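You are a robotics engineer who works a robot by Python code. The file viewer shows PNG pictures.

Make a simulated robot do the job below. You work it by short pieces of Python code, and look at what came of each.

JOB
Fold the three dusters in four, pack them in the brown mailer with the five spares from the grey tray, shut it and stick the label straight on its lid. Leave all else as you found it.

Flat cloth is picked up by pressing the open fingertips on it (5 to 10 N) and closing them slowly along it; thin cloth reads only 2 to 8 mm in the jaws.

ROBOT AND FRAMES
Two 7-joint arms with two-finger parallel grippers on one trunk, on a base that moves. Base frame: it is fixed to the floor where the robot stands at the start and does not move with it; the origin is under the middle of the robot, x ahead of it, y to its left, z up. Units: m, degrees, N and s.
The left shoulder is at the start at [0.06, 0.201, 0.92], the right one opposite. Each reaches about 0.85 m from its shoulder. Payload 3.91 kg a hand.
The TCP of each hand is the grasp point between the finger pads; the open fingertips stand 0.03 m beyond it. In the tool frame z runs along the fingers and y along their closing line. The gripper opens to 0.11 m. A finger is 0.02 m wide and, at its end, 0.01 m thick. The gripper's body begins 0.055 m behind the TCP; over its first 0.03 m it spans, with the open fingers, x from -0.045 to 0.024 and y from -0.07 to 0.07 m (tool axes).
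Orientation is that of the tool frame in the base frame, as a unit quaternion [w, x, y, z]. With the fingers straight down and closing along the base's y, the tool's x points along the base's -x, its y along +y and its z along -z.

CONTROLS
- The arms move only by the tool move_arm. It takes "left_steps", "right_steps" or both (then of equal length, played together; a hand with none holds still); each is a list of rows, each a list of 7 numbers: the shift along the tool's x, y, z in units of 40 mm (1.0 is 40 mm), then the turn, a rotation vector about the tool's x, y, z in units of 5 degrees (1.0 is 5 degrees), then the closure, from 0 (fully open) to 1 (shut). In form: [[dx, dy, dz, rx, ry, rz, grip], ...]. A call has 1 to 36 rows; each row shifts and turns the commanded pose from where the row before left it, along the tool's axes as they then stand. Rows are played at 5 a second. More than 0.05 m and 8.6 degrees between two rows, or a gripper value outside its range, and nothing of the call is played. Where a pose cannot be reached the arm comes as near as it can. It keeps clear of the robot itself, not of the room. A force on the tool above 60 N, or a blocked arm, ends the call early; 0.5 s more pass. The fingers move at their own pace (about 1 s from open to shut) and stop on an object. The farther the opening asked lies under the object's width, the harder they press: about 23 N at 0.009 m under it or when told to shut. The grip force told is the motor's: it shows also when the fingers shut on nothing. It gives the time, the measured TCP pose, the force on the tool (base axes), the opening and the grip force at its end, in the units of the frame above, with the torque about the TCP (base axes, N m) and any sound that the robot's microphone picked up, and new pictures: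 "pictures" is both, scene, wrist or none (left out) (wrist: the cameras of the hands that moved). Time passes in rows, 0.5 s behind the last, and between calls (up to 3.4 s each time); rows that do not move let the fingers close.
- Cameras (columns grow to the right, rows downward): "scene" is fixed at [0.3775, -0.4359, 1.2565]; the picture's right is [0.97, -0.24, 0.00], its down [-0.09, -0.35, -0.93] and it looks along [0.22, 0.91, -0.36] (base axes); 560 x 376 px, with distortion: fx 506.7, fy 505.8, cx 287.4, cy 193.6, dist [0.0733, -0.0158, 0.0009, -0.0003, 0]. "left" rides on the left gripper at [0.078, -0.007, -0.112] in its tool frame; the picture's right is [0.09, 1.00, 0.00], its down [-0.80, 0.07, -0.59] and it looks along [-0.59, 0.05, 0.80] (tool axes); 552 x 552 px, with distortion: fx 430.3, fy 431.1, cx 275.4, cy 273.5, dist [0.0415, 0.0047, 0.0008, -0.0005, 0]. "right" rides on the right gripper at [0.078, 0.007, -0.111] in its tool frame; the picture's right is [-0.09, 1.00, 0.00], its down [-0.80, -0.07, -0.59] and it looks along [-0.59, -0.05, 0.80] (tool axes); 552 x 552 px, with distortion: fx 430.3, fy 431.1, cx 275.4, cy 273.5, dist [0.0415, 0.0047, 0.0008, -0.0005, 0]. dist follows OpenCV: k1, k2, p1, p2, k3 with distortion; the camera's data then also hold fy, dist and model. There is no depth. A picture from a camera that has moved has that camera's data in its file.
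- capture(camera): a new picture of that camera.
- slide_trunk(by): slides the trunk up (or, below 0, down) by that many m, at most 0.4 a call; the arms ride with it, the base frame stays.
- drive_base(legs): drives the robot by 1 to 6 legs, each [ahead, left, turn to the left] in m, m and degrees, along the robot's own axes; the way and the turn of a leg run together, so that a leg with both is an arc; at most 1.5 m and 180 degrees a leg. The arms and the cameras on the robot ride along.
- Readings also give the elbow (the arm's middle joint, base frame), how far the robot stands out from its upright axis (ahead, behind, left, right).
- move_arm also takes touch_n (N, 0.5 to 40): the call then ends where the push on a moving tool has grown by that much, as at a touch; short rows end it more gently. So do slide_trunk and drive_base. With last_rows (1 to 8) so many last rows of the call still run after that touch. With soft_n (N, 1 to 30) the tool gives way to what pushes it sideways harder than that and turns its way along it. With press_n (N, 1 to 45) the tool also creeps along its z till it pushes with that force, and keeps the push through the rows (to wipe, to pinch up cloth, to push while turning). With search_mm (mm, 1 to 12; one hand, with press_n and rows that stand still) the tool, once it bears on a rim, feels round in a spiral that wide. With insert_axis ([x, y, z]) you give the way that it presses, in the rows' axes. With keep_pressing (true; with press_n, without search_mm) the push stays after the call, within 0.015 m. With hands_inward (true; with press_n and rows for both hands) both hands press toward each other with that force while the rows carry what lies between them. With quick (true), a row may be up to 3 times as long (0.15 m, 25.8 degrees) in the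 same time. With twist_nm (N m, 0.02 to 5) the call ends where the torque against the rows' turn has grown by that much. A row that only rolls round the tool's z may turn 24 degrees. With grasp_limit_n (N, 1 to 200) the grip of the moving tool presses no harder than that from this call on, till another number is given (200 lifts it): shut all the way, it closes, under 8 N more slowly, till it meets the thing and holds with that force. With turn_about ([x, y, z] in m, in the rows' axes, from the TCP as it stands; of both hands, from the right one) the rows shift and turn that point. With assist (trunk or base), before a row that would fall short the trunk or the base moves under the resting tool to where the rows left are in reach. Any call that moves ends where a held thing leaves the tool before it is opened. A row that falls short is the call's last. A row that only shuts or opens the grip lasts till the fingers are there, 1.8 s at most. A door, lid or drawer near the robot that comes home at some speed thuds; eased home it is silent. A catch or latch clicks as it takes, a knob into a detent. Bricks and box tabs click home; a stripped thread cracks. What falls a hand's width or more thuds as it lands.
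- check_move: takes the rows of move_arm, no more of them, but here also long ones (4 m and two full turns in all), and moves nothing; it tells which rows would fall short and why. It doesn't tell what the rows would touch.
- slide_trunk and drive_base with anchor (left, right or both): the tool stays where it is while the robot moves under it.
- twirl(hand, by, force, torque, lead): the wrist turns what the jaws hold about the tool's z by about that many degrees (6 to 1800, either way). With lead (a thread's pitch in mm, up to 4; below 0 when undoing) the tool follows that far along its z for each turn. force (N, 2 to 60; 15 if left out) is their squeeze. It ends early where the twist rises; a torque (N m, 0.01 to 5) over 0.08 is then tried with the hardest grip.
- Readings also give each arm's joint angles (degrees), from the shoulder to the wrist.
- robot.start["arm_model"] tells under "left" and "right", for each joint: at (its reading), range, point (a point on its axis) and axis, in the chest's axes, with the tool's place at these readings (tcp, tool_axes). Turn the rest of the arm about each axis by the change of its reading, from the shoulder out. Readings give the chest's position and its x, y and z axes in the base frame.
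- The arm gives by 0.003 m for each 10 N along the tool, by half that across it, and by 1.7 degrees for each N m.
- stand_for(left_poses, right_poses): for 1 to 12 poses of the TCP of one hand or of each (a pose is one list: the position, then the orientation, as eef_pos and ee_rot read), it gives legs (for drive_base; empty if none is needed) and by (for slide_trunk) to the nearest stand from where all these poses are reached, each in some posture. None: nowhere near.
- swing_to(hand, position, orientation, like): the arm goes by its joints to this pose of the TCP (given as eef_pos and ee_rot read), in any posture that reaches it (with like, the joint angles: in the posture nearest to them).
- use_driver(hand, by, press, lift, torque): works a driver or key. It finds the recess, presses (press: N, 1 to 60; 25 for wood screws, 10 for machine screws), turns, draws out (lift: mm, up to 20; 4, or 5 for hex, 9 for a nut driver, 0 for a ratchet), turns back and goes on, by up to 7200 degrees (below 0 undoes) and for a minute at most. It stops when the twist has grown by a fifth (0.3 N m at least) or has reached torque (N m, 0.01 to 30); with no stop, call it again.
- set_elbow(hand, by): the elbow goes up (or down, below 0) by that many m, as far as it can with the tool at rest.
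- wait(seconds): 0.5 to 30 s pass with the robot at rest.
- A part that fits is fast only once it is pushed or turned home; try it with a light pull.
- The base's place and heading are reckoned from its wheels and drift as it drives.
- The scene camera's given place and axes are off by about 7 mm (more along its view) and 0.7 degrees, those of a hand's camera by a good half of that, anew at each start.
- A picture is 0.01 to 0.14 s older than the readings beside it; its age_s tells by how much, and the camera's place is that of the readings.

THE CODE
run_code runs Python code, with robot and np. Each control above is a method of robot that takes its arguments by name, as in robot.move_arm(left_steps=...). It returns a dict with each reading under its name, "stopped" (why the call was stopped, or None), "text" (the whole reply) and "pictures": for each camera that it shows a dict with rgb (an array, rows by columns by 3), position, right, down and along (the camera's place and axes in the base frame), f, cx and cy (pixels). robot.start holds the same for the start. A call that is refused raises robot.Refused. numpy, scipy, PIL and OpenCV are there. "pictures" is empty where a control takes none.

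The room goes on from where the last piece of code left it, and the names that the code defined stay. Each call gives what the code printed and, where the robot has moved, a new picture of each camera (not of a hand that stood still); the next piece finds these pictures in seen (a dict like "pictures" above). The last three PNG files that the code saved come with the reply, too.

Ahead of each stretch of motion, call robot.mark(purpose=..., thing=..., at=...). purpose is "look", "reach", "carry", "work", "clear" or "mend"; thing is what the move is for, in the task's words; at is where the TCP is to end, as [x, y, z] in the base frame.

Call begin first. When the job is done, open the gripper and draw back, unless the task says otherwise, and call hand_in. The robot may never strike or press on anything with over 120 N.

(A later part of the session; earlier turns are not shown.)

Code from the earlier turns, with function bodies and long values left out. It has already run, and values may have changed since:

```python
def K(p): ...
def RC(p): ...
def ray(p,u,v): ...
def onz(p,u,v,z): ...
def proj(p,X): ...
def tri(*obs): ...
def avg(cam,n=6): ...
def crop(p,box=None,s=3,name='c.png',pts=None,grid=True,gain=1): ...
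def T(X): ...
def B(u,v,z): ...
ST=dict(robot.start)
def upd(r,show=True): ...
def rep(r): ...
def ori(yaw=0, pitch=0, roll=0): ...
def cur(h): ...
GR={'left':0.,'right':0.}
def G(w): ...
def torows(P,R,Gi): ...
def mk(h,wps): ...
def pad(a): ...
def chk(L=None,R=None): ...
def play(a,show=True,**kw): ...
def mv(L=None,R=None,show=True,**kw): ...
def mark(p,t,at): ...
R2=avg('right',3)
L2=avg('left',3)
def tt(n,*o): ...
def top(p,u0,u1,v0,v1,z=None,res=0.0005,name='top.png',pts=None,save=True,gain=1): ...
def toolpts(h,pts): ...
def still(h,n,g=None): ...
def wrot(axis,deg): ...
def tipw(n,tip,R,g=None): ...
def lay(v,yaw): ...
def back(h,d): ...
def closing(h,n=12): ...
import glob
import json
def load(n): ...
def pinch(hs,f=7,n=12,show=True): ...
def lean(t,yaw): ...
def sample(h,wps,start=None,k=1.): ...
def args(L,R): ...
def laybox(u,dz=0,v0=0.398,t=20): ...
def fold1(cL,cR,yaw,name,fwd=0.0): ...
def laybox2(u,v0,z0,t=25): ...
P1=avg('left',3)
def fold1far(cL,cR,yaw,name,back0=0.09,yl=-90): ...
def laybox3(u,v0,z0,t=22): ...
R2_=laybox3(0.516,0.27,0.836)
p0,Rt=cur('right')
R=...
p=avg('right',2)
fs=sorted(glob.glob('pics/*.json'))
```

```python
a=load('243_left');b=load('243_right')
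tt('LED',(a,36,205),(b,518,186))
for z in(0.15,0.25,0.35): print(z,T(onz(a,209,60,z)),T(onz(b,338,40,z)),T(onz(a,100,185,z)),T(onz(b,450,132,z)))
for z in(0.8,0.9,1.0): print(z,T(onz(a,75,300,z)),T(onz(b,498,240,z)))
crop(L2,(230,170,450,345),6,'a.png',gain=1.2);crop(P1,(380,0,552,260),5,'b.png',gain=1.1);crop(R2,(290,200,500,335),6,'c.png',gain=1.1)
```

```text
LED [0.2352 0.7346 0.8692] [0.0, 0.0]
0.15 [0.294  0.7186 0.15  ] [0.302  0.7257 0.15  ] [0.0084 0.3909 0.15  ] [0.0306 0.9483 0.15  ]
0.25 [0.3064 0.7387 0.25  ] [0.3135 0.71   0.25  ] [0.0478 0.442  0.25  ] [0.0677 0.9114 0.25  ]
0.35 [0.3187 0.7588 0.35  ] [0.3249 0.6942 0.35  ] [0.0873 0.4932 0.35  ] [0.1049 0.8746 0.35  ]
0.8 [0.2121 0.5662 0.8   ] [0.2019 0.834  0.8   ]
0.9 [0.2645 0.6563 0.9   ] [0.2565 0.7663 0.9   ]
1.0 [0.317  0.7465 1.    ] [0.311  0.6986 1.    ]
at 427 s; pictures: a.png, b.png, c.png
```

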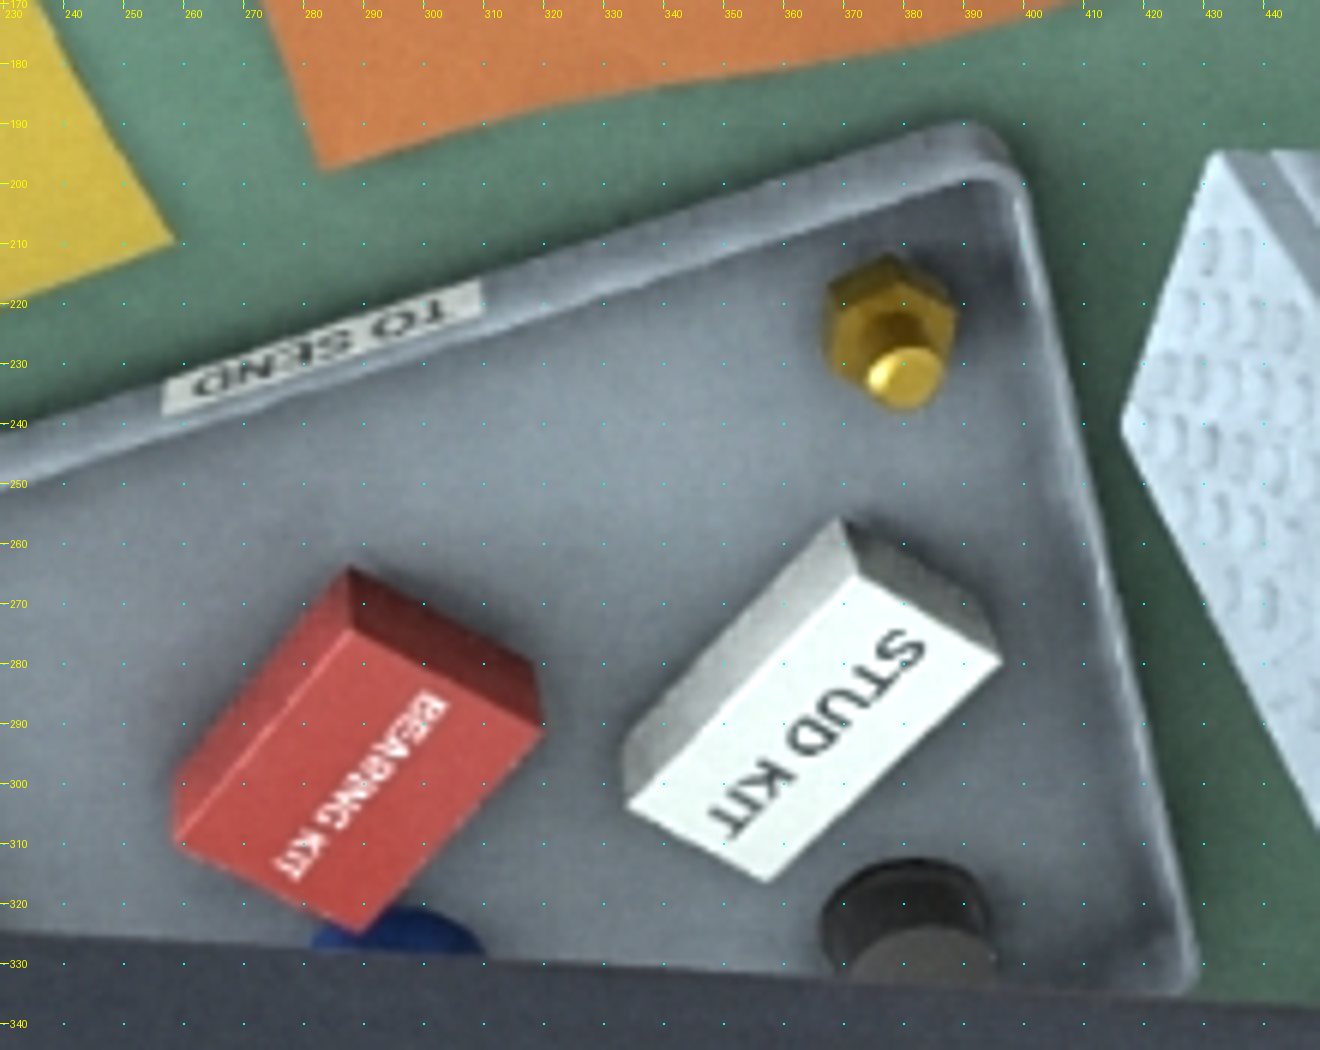

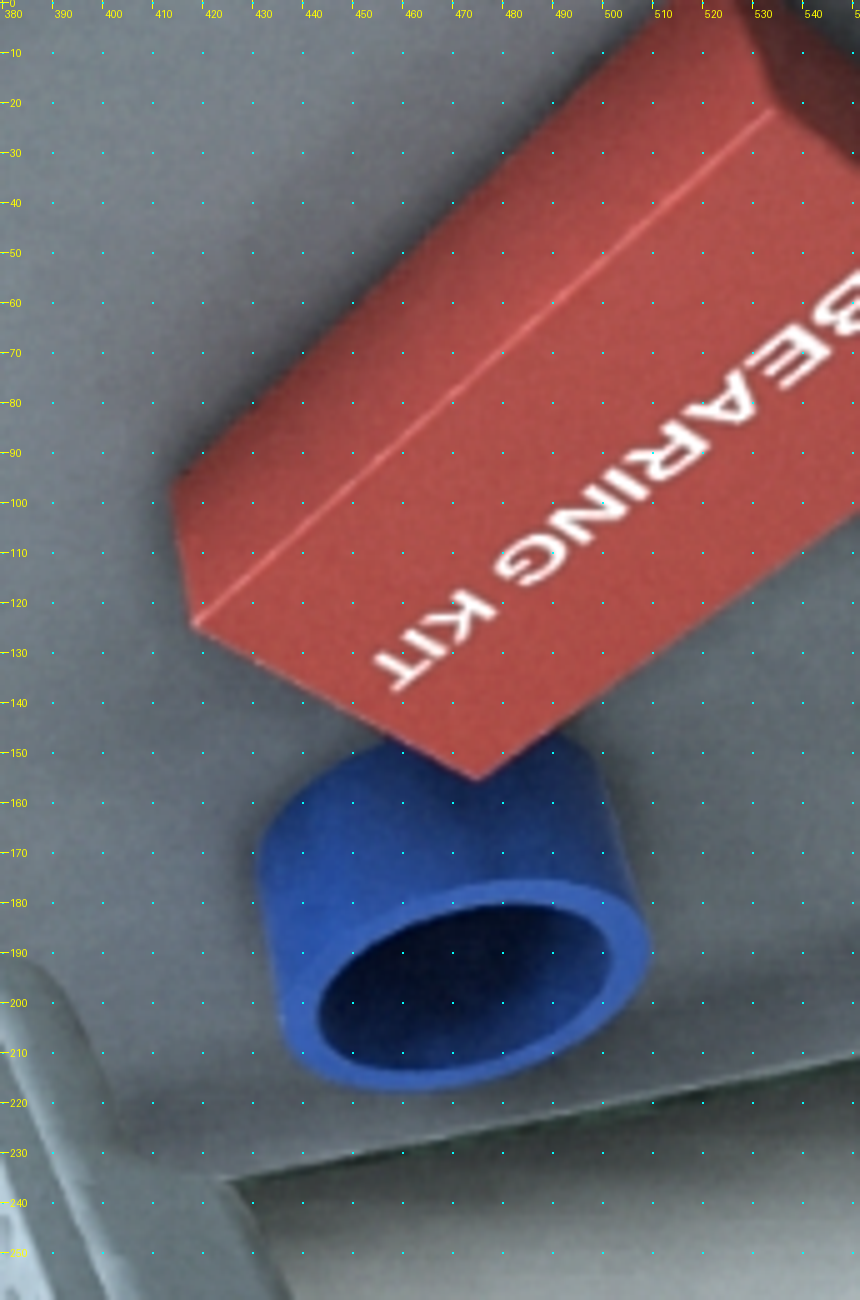

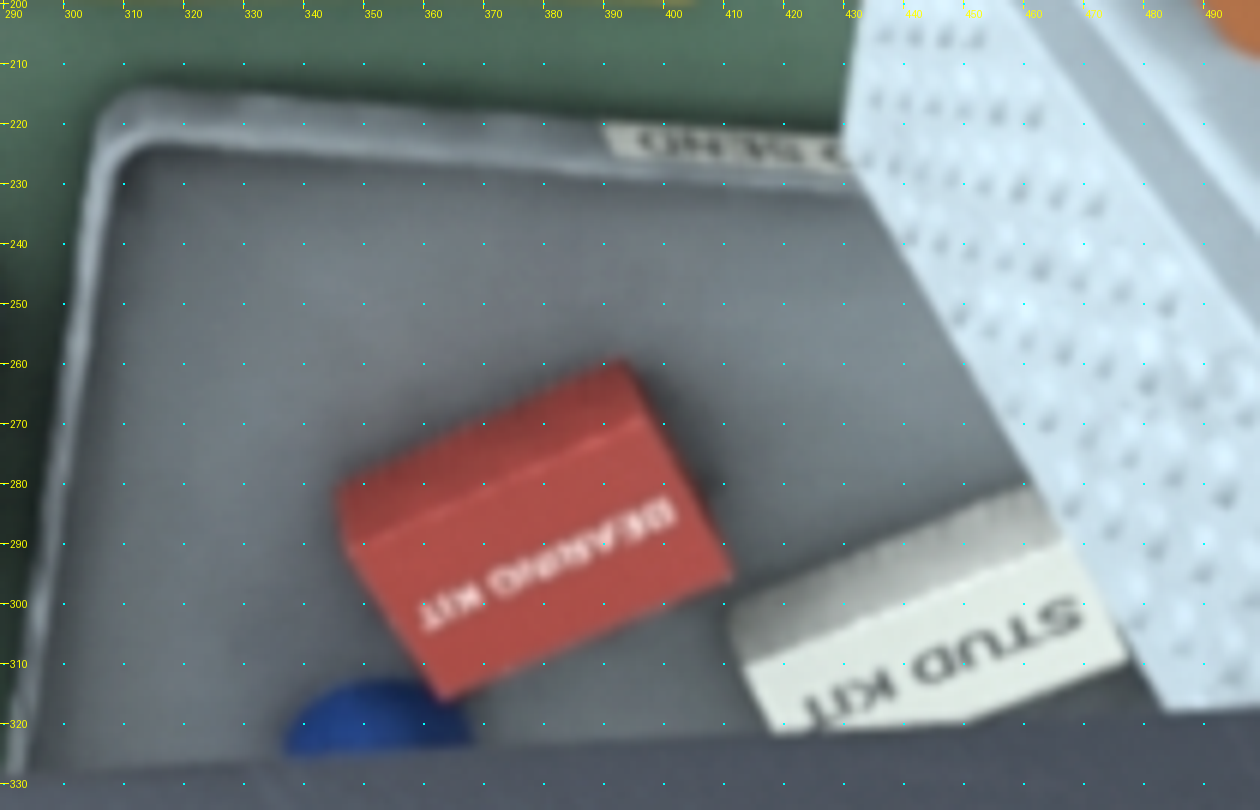

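```python
S2=avg('scene',8);L3=avg('left',8);R3=avg('right',8)
crop(S2,None,2.4,'a.png');crop(L3,None,2,'b.png');crop(R3,None,2,'c.png')
print(cur('left'),cur('right'))
print(ST['robot x, y, heading'],ST['chest position'],ST['stands out'])
```

```text
(array([0.5005, 0.9489, 1.0309]), array([[-1.    ,  0.0007, -0.0018],
       [ 0.0007,  1.    ,  0.0022],
       [ 0.0018,  0.0022, -1.    ]])) (array([0.5011, 0.3596, 1.0001]), array([[-1.    ,  0.0049, -0.0013],
       [ 0.0049,  1.    ,  0.0062],
       [ 0.0014,  0.0062, -1.    ]]))
[-0.0808, 0.6665, 11.7] [-0.0811, 0.6717, 1.0793] [0.49, 0.29, 0.39, 0.37]
at 427 s; pictures: a.png, b.png, c.png
```

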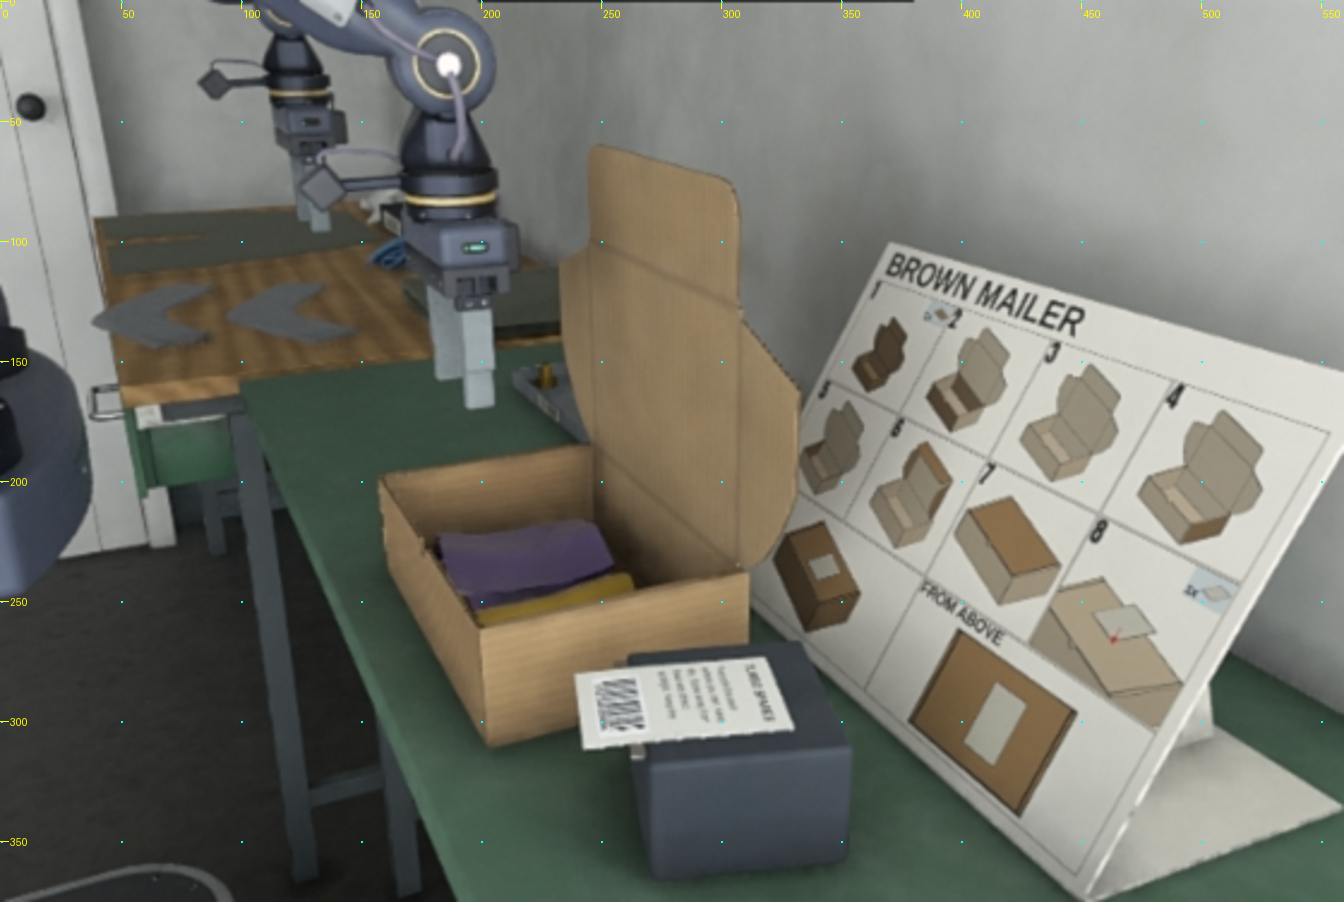

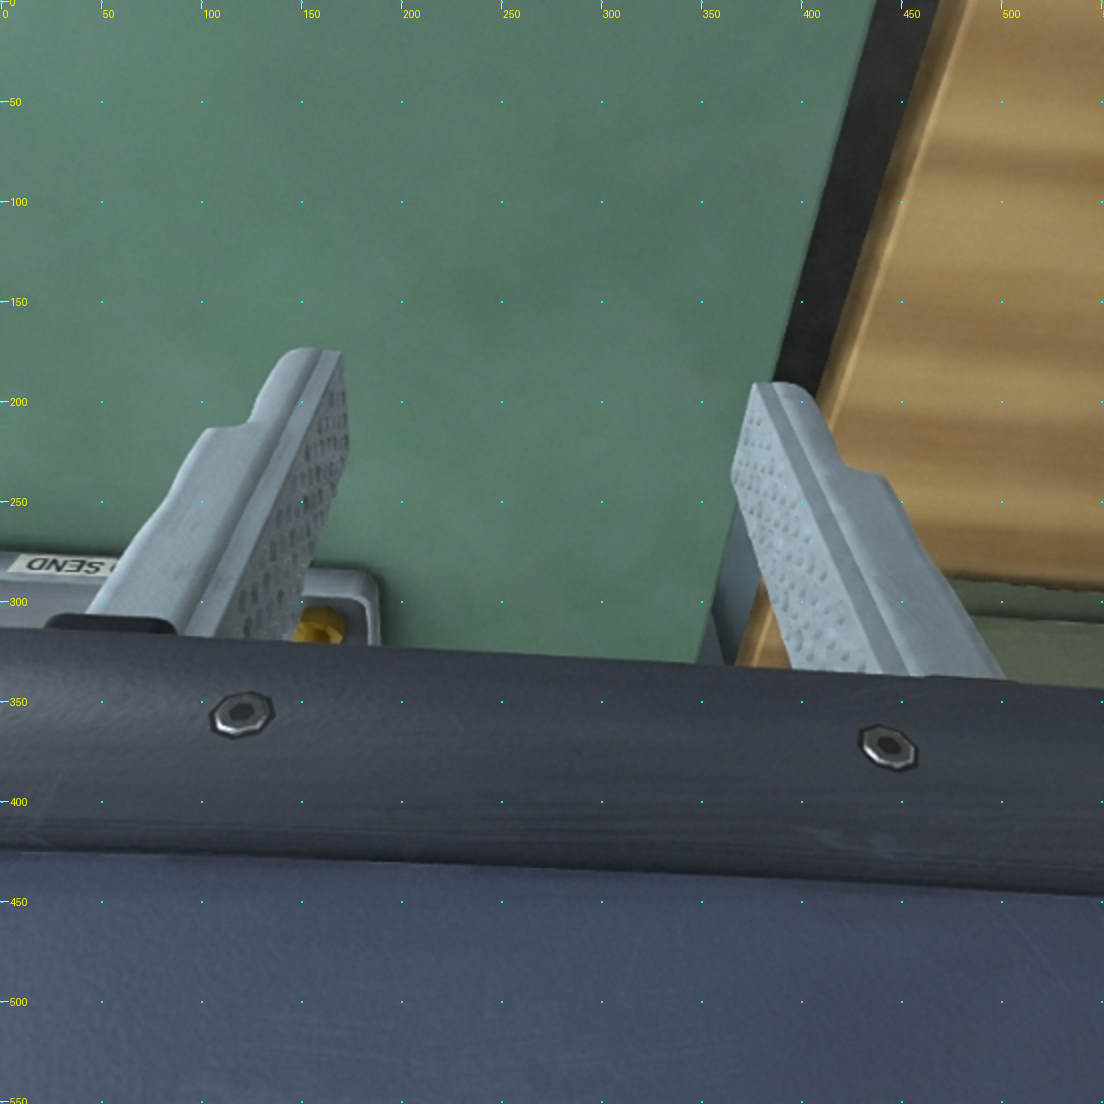

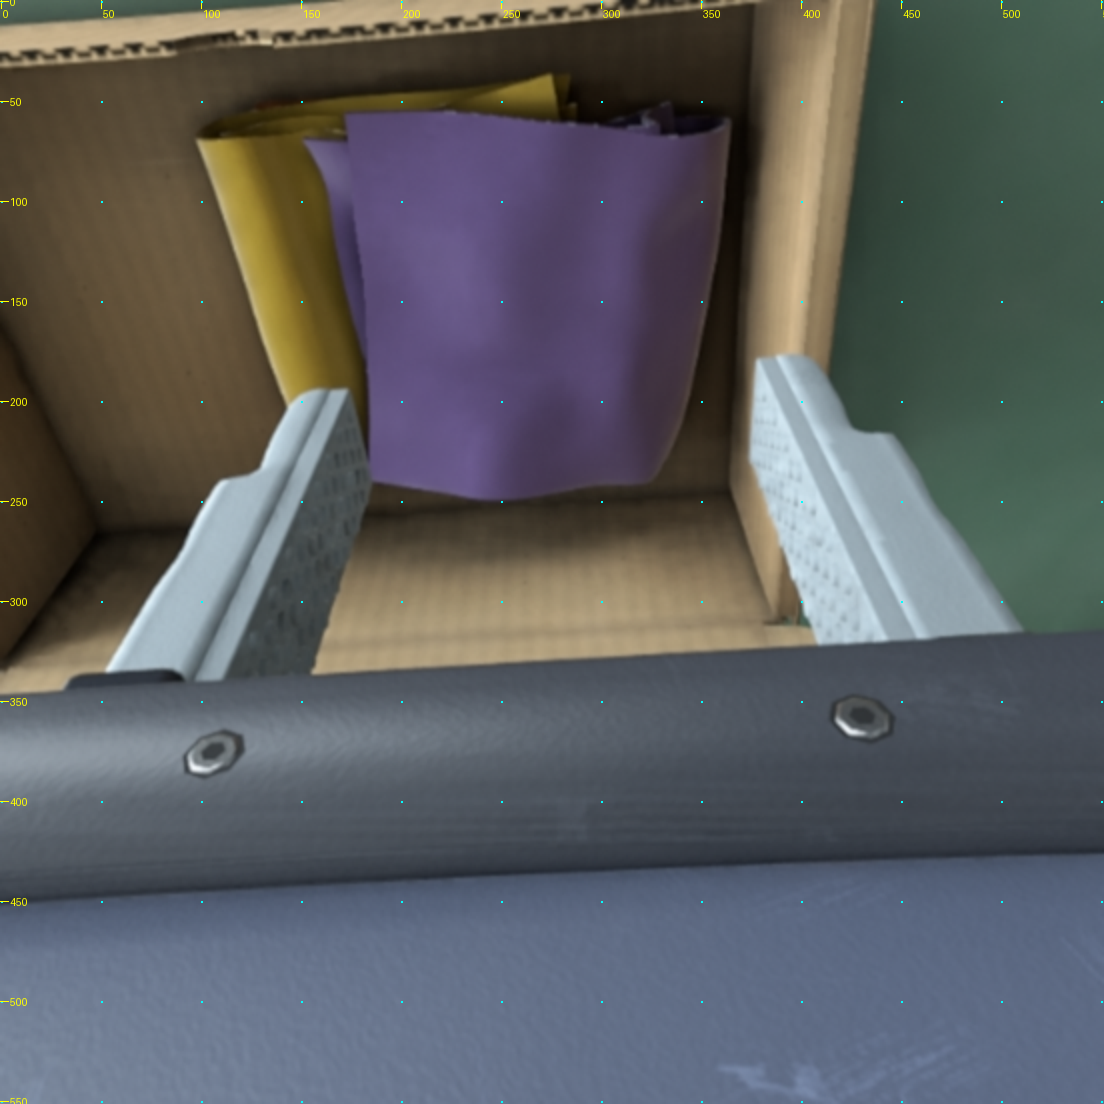

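```python
top(L2,0.66,0.96,0.56,0.92,z=0.825,res=0.0004,name='a.png',gain=1.2)
top(R2,0.66,0.96,0.56,0.92,z=0.825,res=0.0004,name='b.png',gain=1.2)
top(P1,0.66,0.96,0.56,0.92,z=0.825,res=0.0004,name='c.png',gain=1.2)
for n,p in (('L2',L2),('R2',R2),('P1',P1)): print(n,T(p['position']))
import os;print(sorted(os.listdir('pics'))[-12:])
```

```text
L2 [0.4462 0.8248 1.2521]
R2 [0.4519 0.5521 1.2726]
P1 [0.5935 0.6785 1.0273]
['469_right.json', '469_right.png', '470_right.json', '470_right.png', '471_right.json', '471_right.png', '472_right.json', '472_right.png', '473_right.json', '473_right.png', '474_right.json', '474_right.png']
at 427 s; pictures: a.png, b.png, c.png
```

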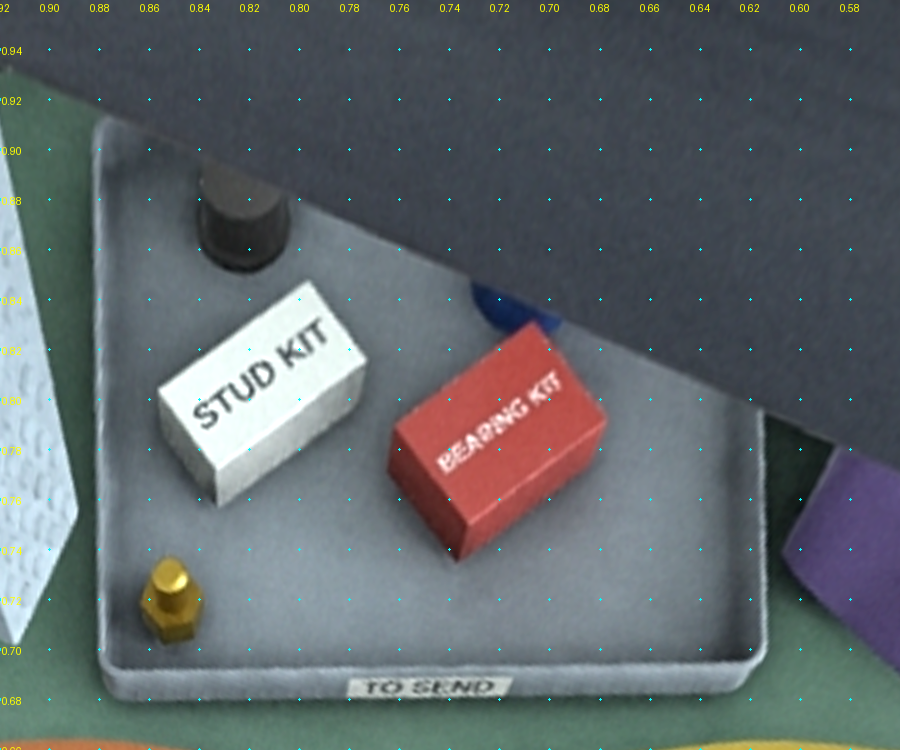

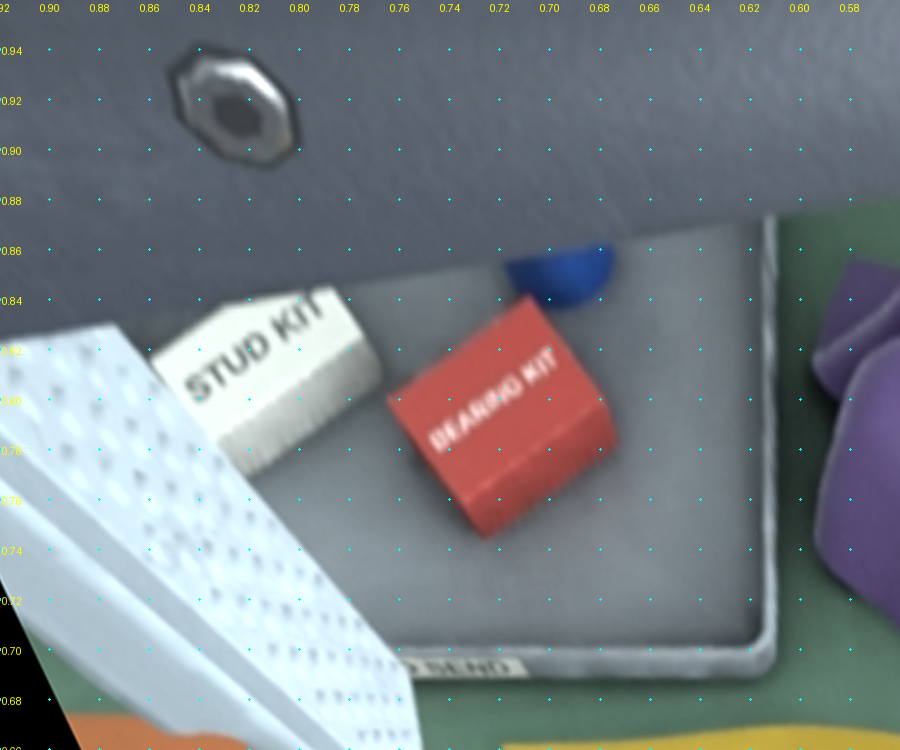

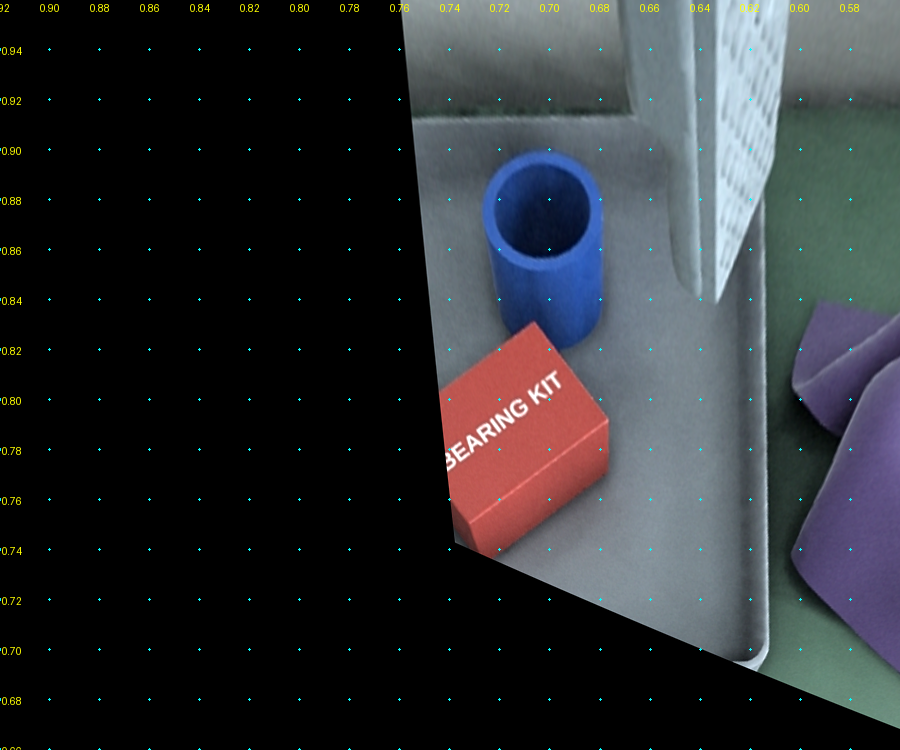

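```python
top(R3,0.42,0.66,0.12,0.46,z=0.805,res=0.0003,name='a.png',gain=1.5)
top(R3,0.42,0.66,0.12,0.46,z=0.83,res=0.0003,name='b.png',gain=1.5)
print(T(R3['position']))
print(robot.start['arm_model']['right'])
```

```text
[0.4236 0.3665 1.1117]
{'at': [-47.21, 22.26, 7.88, 93.61, -14.47, 81.23, 59.19], 'range': [[-129.0, 129.0], [-84.0, 118.0], [-147.0, 147.0], [2.0, 152.0], [-164.0, 164.0], [-115.0, 115.0], [-172.0, 172.0]], 'point': [[0.0592, -0.147, -0.1511], [0.059, -0.2024, 0.0001], [0.085, -0.2082, 0.0979], [0.1456, -0.2217, 0.3262], [0.1961, -0.1368, 0.3113], [0.3032, 0.0436, 0.2797], [0.3033, 0.0438, 0.2097]], 'axis': [[0.001, 0.3439, -0.939], [-0.7342, 0.6378, 0.2328], [0.2563, -0.0572, 0.9649], [-0.8135, 0.5264, 0.2473], [0.5049, 0.8502, -0.149], [-0.8598, 0.5107, 0.0001], [0.0017, 0.0031, -1.0]], 'slides': [False, False, False, False, False, False, False], 'tcp': [0.3035, 0.0442, 0.0747], 'tool_axes': [[-1.0, -0.0018, -0.0017], [-0.0018, 1.0, 0.0031], [0.0017, 0.0031, -1.0]]}
at 427 s; pictures: a.png, b.png
```

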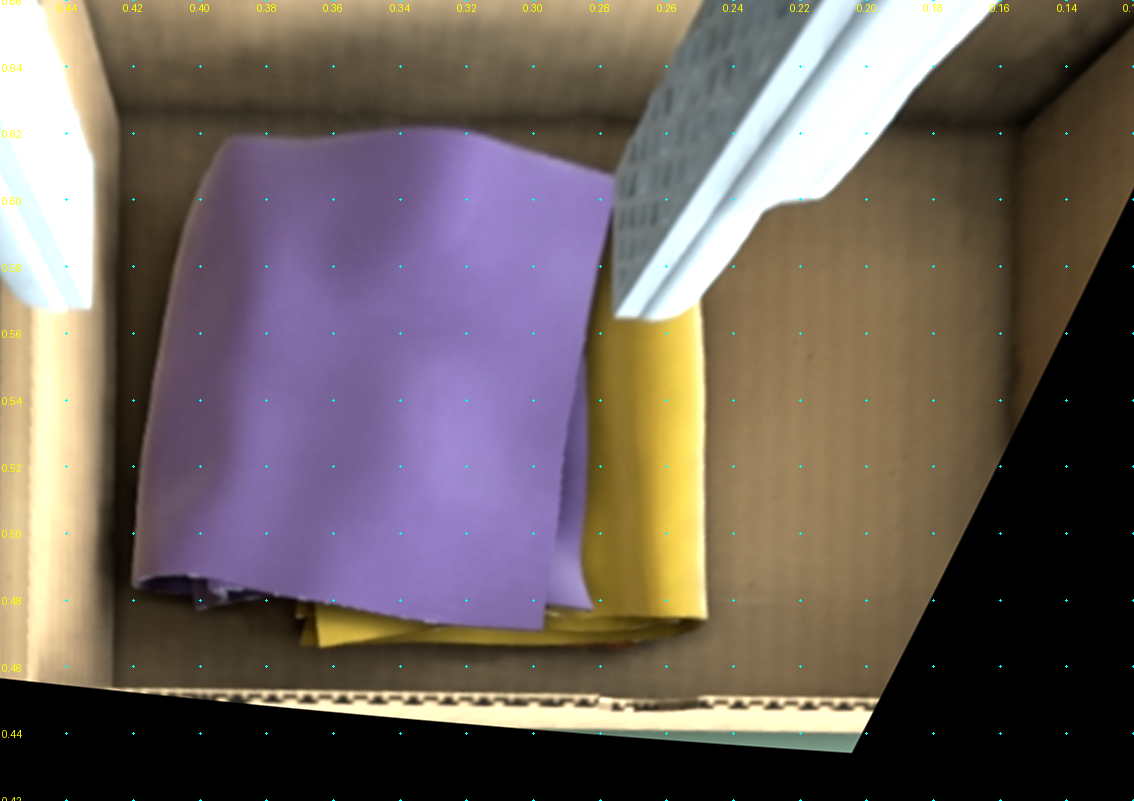

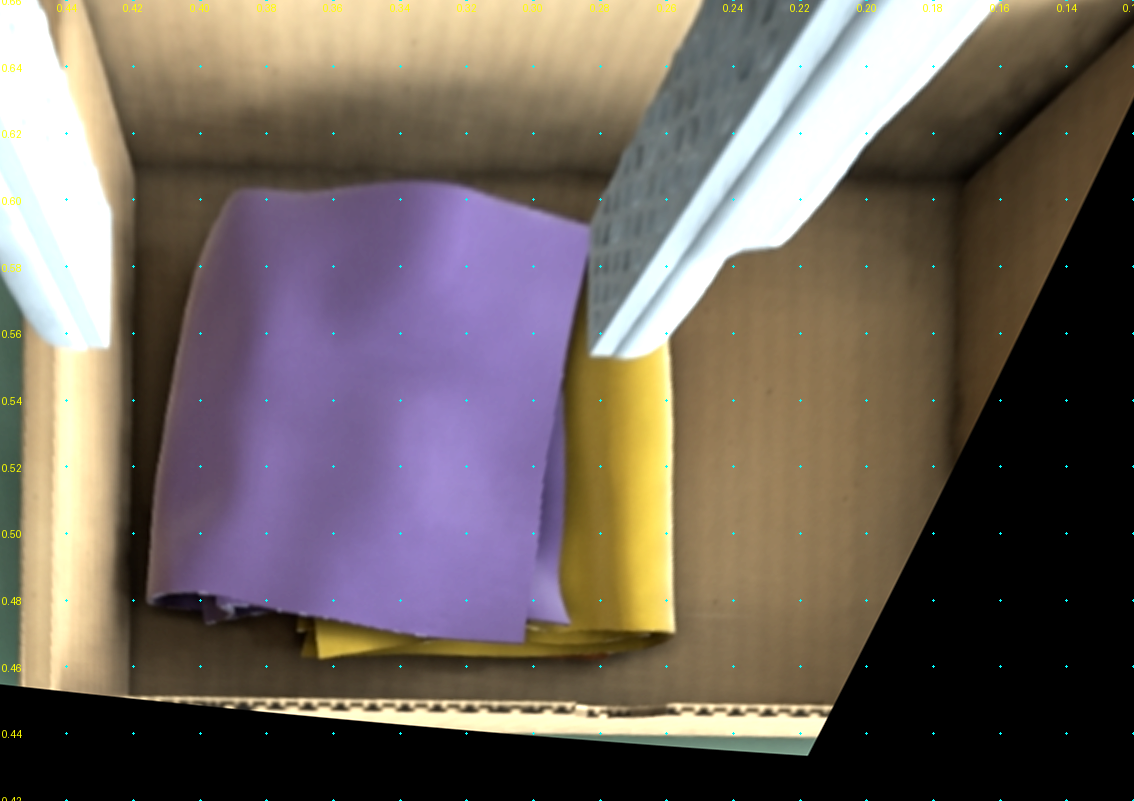

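```python
def baseT():
    x,y,h=ST['robot x, y, heading'];p=T(np.array([x,y,0]));return p[0],p[1],h-12.1
def Rz(a): return wrot((0,0,1),a)
def hyp(b,p,R,dz=0):
    # pose (p,R) as seen from a stand b=(u,v,heading) -> same pose relative to the present stand
    c=baseT();M=Rz(c[2]-b[2]);return M@(np.array(p,float)-[b[0],b[1],dz])+[c[0],c[1],0],M@R
def chkb(b,L=None,R=None,dz=0):
    a={}
    for h,W in(('left',L),('right',R)):
        if not W: continue
        P=[cur(h)[0]];Rs=[cur(h)[1]]
        for p,Rr in W:
            q,M=hyp(b,p,Rr,dz) if b is not None else (np.array(p,float),Rr);P.append(q);Rs.append(M)
        a[h+'_steps']=torows(P,Rs,[GR[h]]*len(P))
    print(robot.check_move(**pad(a))['text'])
def leg(b):
    c=baseT();d=Rz(-c[2])[:2,:2]@np.array([b[0]-c[0],b[1]-c[1]]);th=np.radians(b[2]-c[2])
    Vm=np.eye(2) if abs(th)<1e-6 else np.array([[np.sin(th),-(1-np.cos(th))],[1-np.cos(th),np.sin(th)]])/th
    a=np.linalg.solve(Vm,d);return [float(a[0]),float(a[1]),float(np.degrees(th))]
print(baseT())
b=(0.15,0.70,20)
print(leg(b))
chkb(b,R=[((0.63,0.74,1.0),ori(15,20)),((0.857,0.70,0.84),ori(10,20)),((0.8,0.68,0.95),ori(10,20)),((0.55,0.5,0.97),ori(0,20)),((0.55,0.206,0.97),ori(0,20)),((0.587,0.206,0.84),ori(0,20)),((0.55,0.206,0.97),ori(0,20)),((0.55,0.5,0.97),ori(0,20)),((0.85,0.81,0.92),ori(20,20)),((0.882,0.82,0.84),ori(20,20))])
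chkb(b,R=[((0.63,0.74,1.0),ori(15,20)),((0.81,0.815,0.92),ori(-54,0)),((0.81,0.815,0.84),ori(-54,0)),((0.81,0.815,0.95),ori(-54,0)),((0.53,0.5,0.97),ori(-75,0)),((0.495,0.21,0.97),ori(-90,0)),((0.495,0.21,0.84),ori(-90,0))])
```

```text
(np.float64(0.06070588664530185), np.float64(0.6686297071822398), -0.40000000000000036)
[0.09382545392972103, 0.015797137407752713, 20.4]
every row is in reach
every row is in reach
at 427 s; pictures: scene
```

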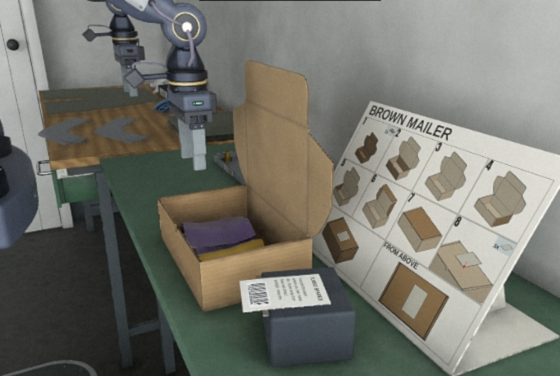

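```python
p0,R0_=hyp(b,(0.65,0.75,1.0),ori(12,20));print(p0)
mark('reach','blue spare in the grey tray',(0.857,0.70,0.84))
mv(R=[(7,p0,R0_,G(0.075))])
r=robot.drive_base(legs=[leg(b)]);upd(r);print(baseT())
A0=avg('right',6);crop(A0,None,2,'a.png');top(A0,0.66,0.98,0.56,0.92,z=0.825,res=0.0004,name='b.png',gain=1.2)
```

```text
[0.5468 0.5412 1.    ]
t 430.0 stopped: None
  left T [0.5005 0.9494 1.0308] F [0.4 0.1 0.2] w 0.0702 gf 0.0 q [7.5, 17.6, 5.6, 100.7, -24.6, 63.2, 10.0]
  right T [0.5464 0.5407 0.9993] F [-0.5 -0.2 -0.3] w 0.0757 gf 0.0 q [-44.2, 31.4, -33.7, 107.9, -18.8, 32.7, 35.6]
  > right joints allow a turn about the tool's z of: [200.0, -240.0]
t 431.8 stopped: None
  left T [0.4688 1.1141 1.0304] F [0.3 0.3 0.5] w 0.0702 gf 0.1 q [7.5, 17.7, 5.6, 100.7, -24.6, 63.2, 10.0]
  right T [0.6512 0.7455 0.9985] F [-0.6 -0.4 -0.5] w 0.0757 gf 0.1 q [-44.2, 31.5, -33.7, 108.0, -18.8, 32.6, 35.7]
(np.float64(0.14519836790645668), np.float64(0.7054362366346807), 19.4)
at 432 s; pictures: scene, right, left, a.png, b.png
```

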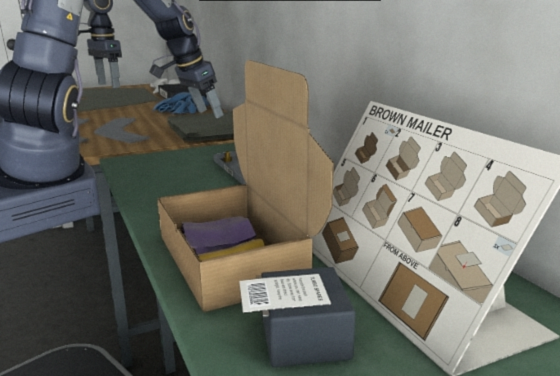

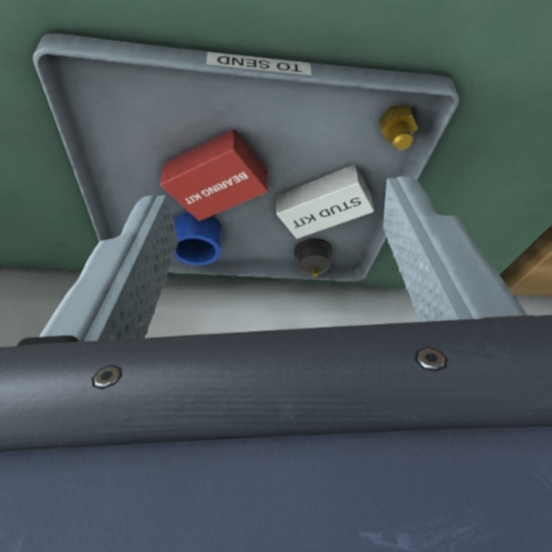

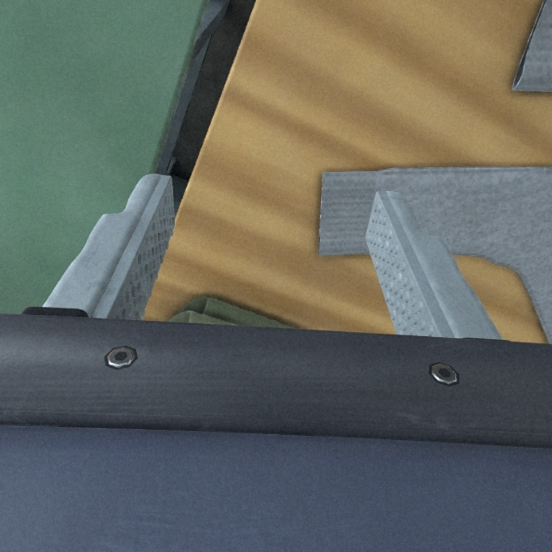

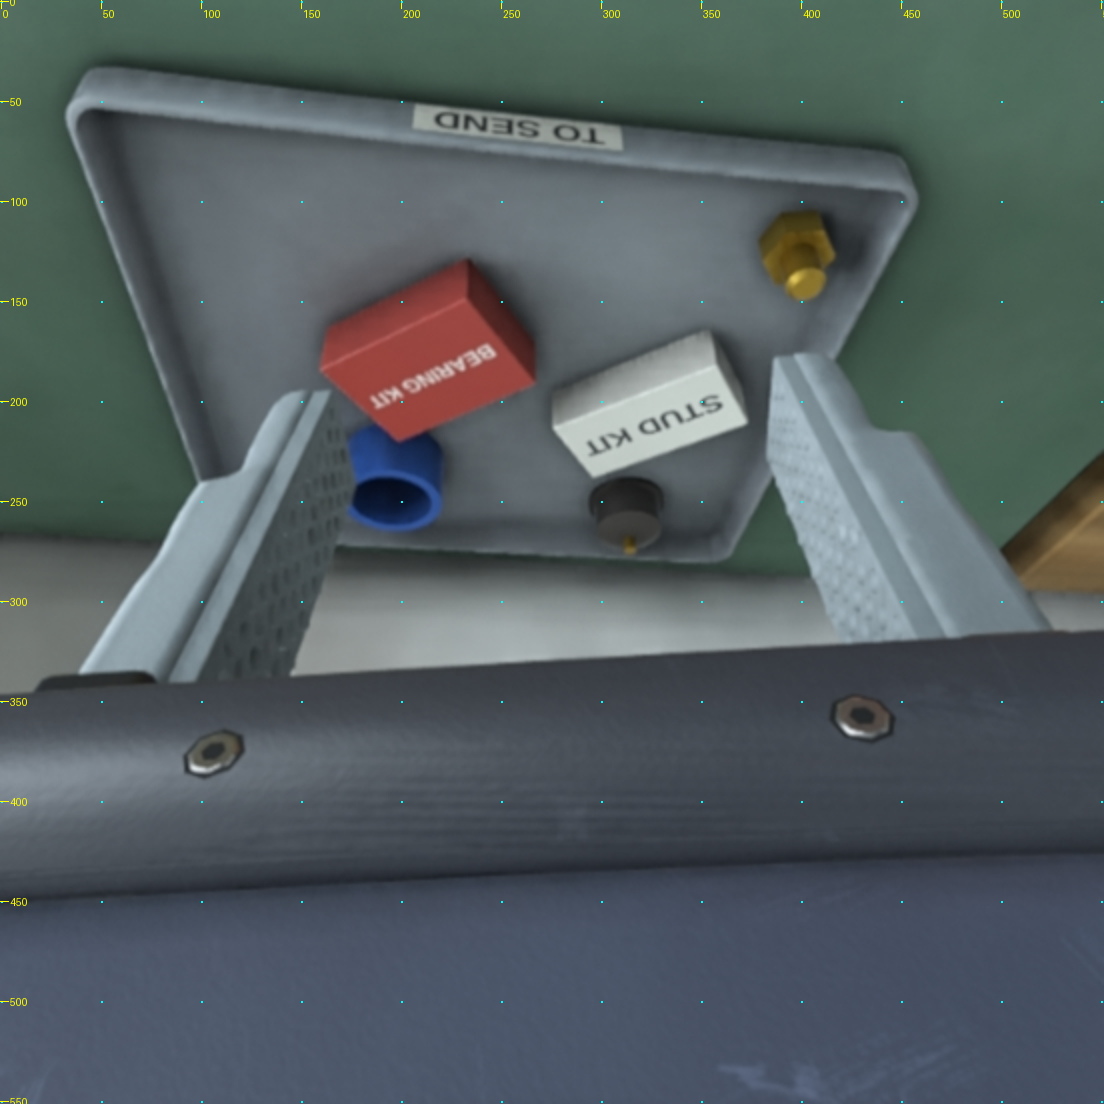

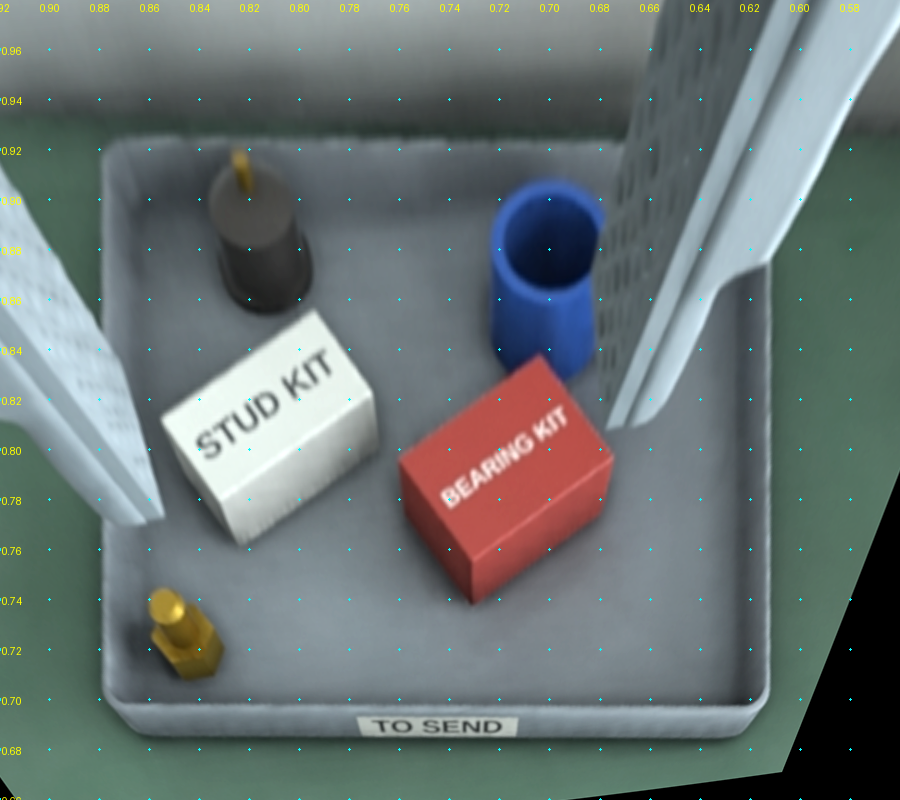

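```python
crop(A0,(150,115,290,275),7,'a.png',gain=1.3);crop(A0,(265,90,430,290),6,'b.png',gain=1.3)
top(A0,0.68,0.96,0.60,0.90,z=0.803,res=0.0003,name='c.png',gain=1.3);print(T(A0['position']))
```

```text
[0.541  0.7303 1.0765]
at 432 s; pictures: a.png, b.png, c.png
```

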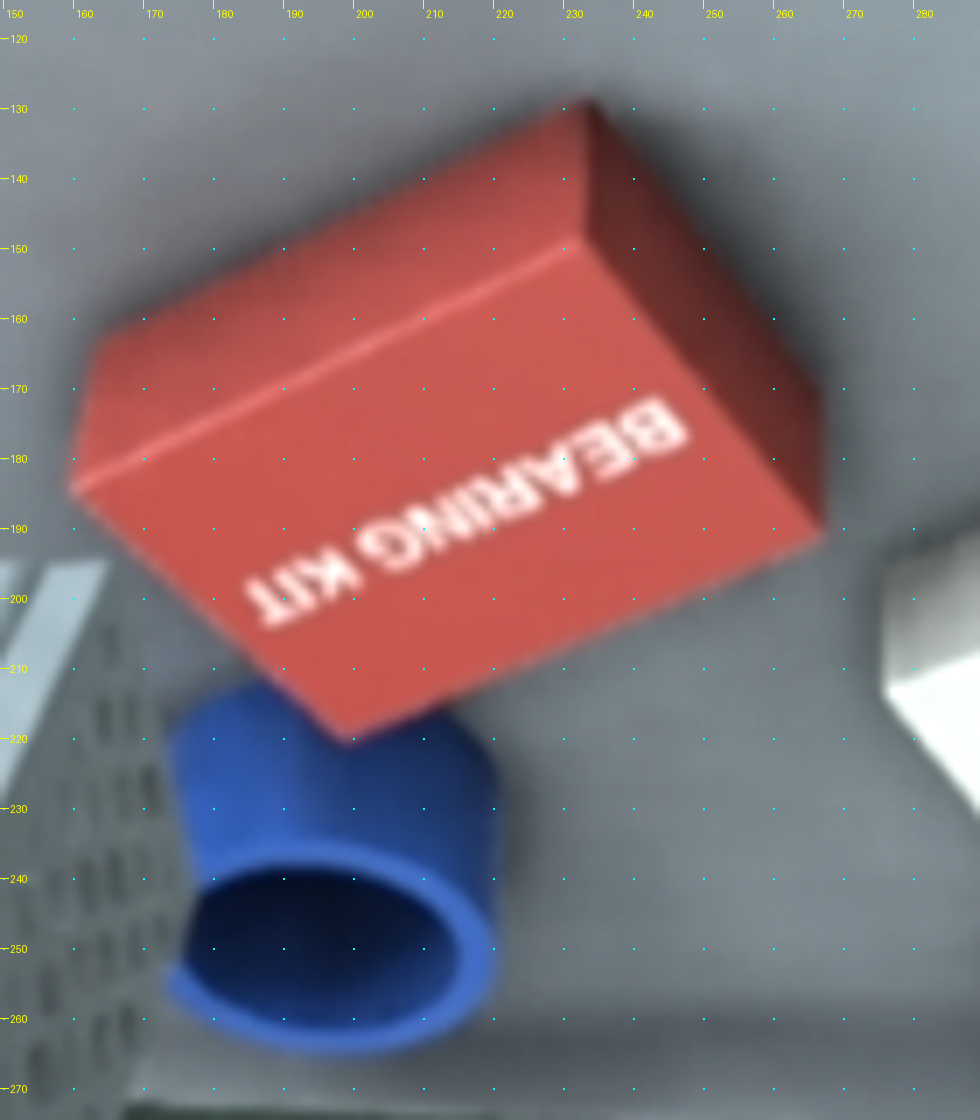

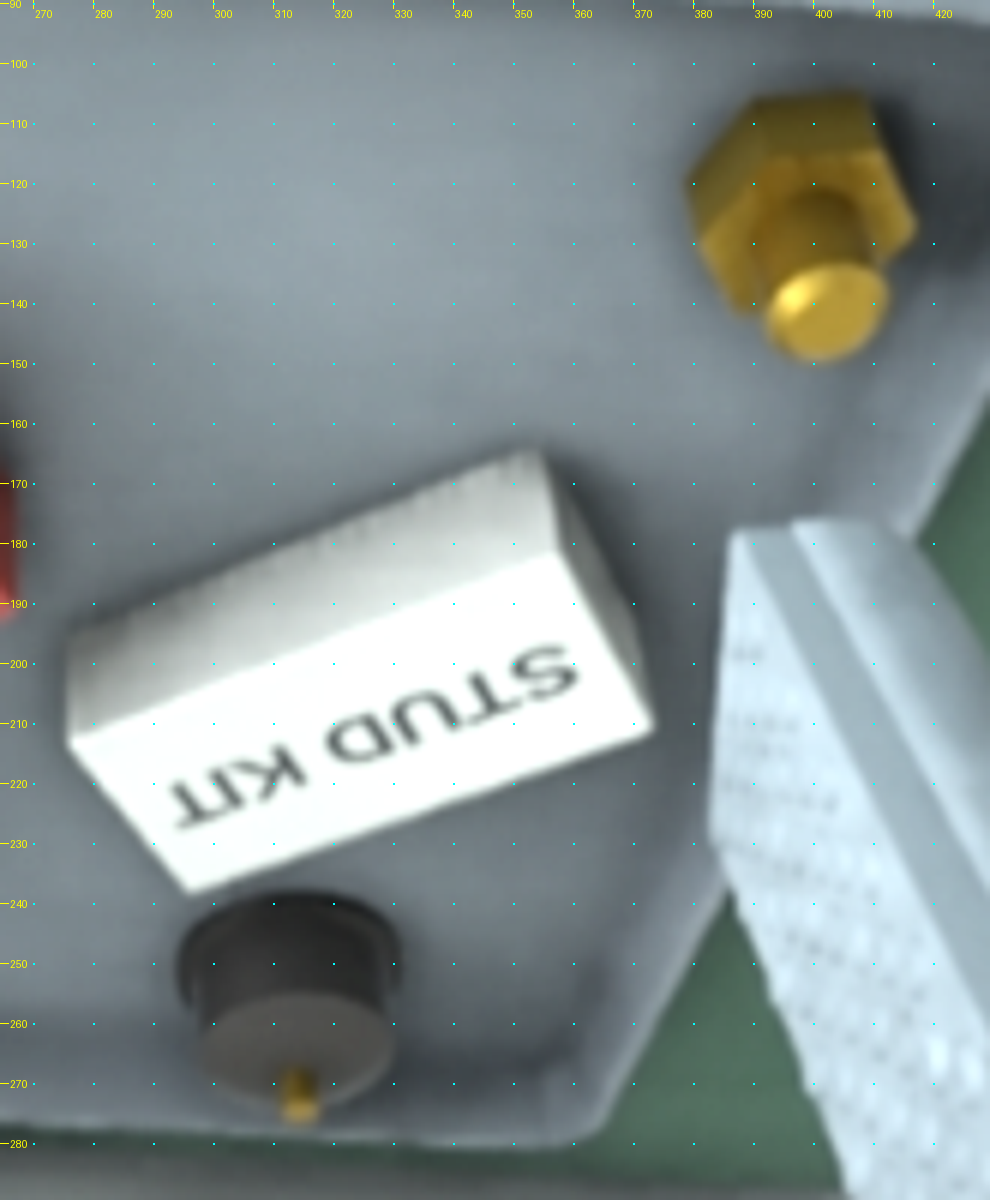

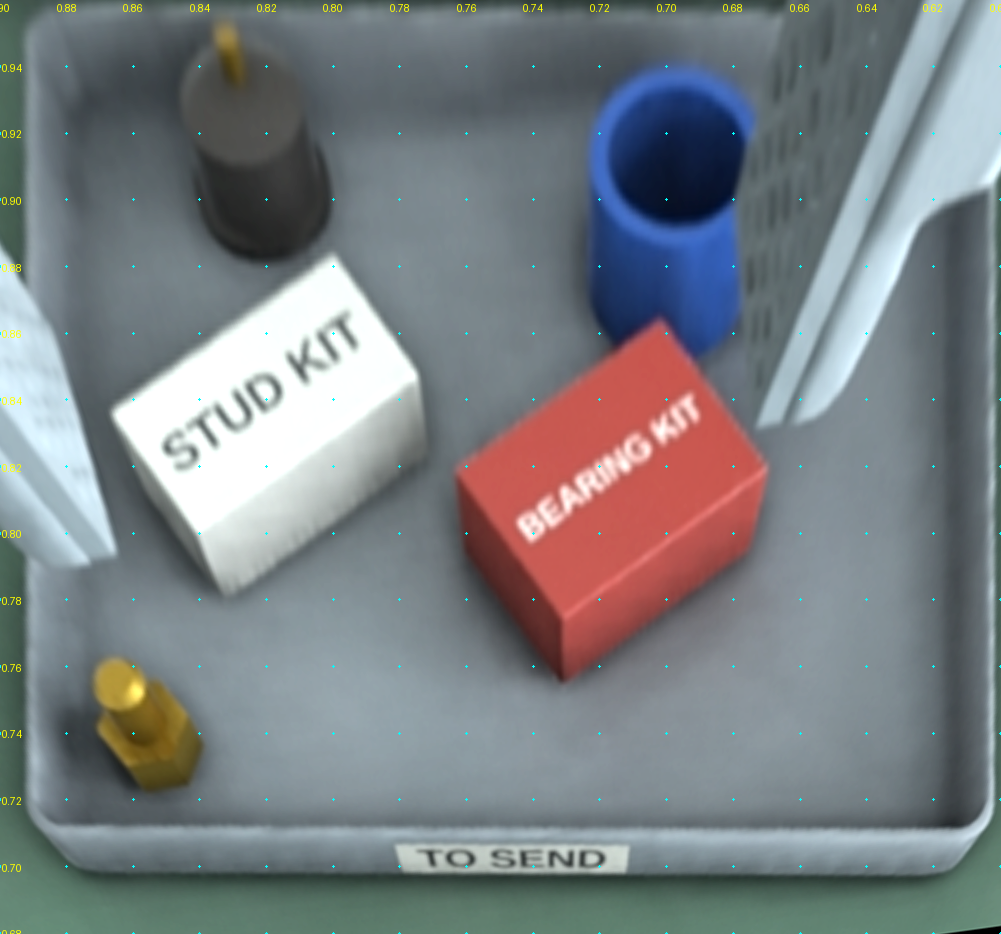

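```python
Rb=ori(8,20)
tipb=np.array([0.875,0.700,0.817])
mark('reach','blue spare in the grey tray',tipb-0.03*Rb[:,2])
mv(R=[tipw(5,(0.80,0.71,0.92),Rb,G(0.068)),tipw(4,tipb-0.05*Rb[:,2],Rb)])
A1=avg('right',4);top(A1,0.78,0.96,0.62,0.86,z=0.832,res=0.0003,name='a.png',gain=1.3);top(A1,0.78,0.96,0.62,0.86,z=0.803,res=0.0003,name='b.png',gain=1.3);print(T(A1['position']))
```

```text
t 434.8 stopped: None
  left T [0.4688 1.1138 1.0308] F [0.1 0.3 0.6] w 0.0702 gf 0.1 q [7.5, 17.5, 5.6, 100.8, -24.6, 63.2, 10.0]
  right T [0.8476 0.697  0.8925] F [-0.4 -0.4 -0.5] w 0.0697 gf 0.0 q [-9.3, 55.8, -21.0, 71.9, -9.6, 33.5, 15.1]
  > right joints allow a turn about the tool's z of: [200.0, -220.0]
[0.7368 0.6876 0.9706]
at 435 s; pictures: scene, right, a.png, b.png
```

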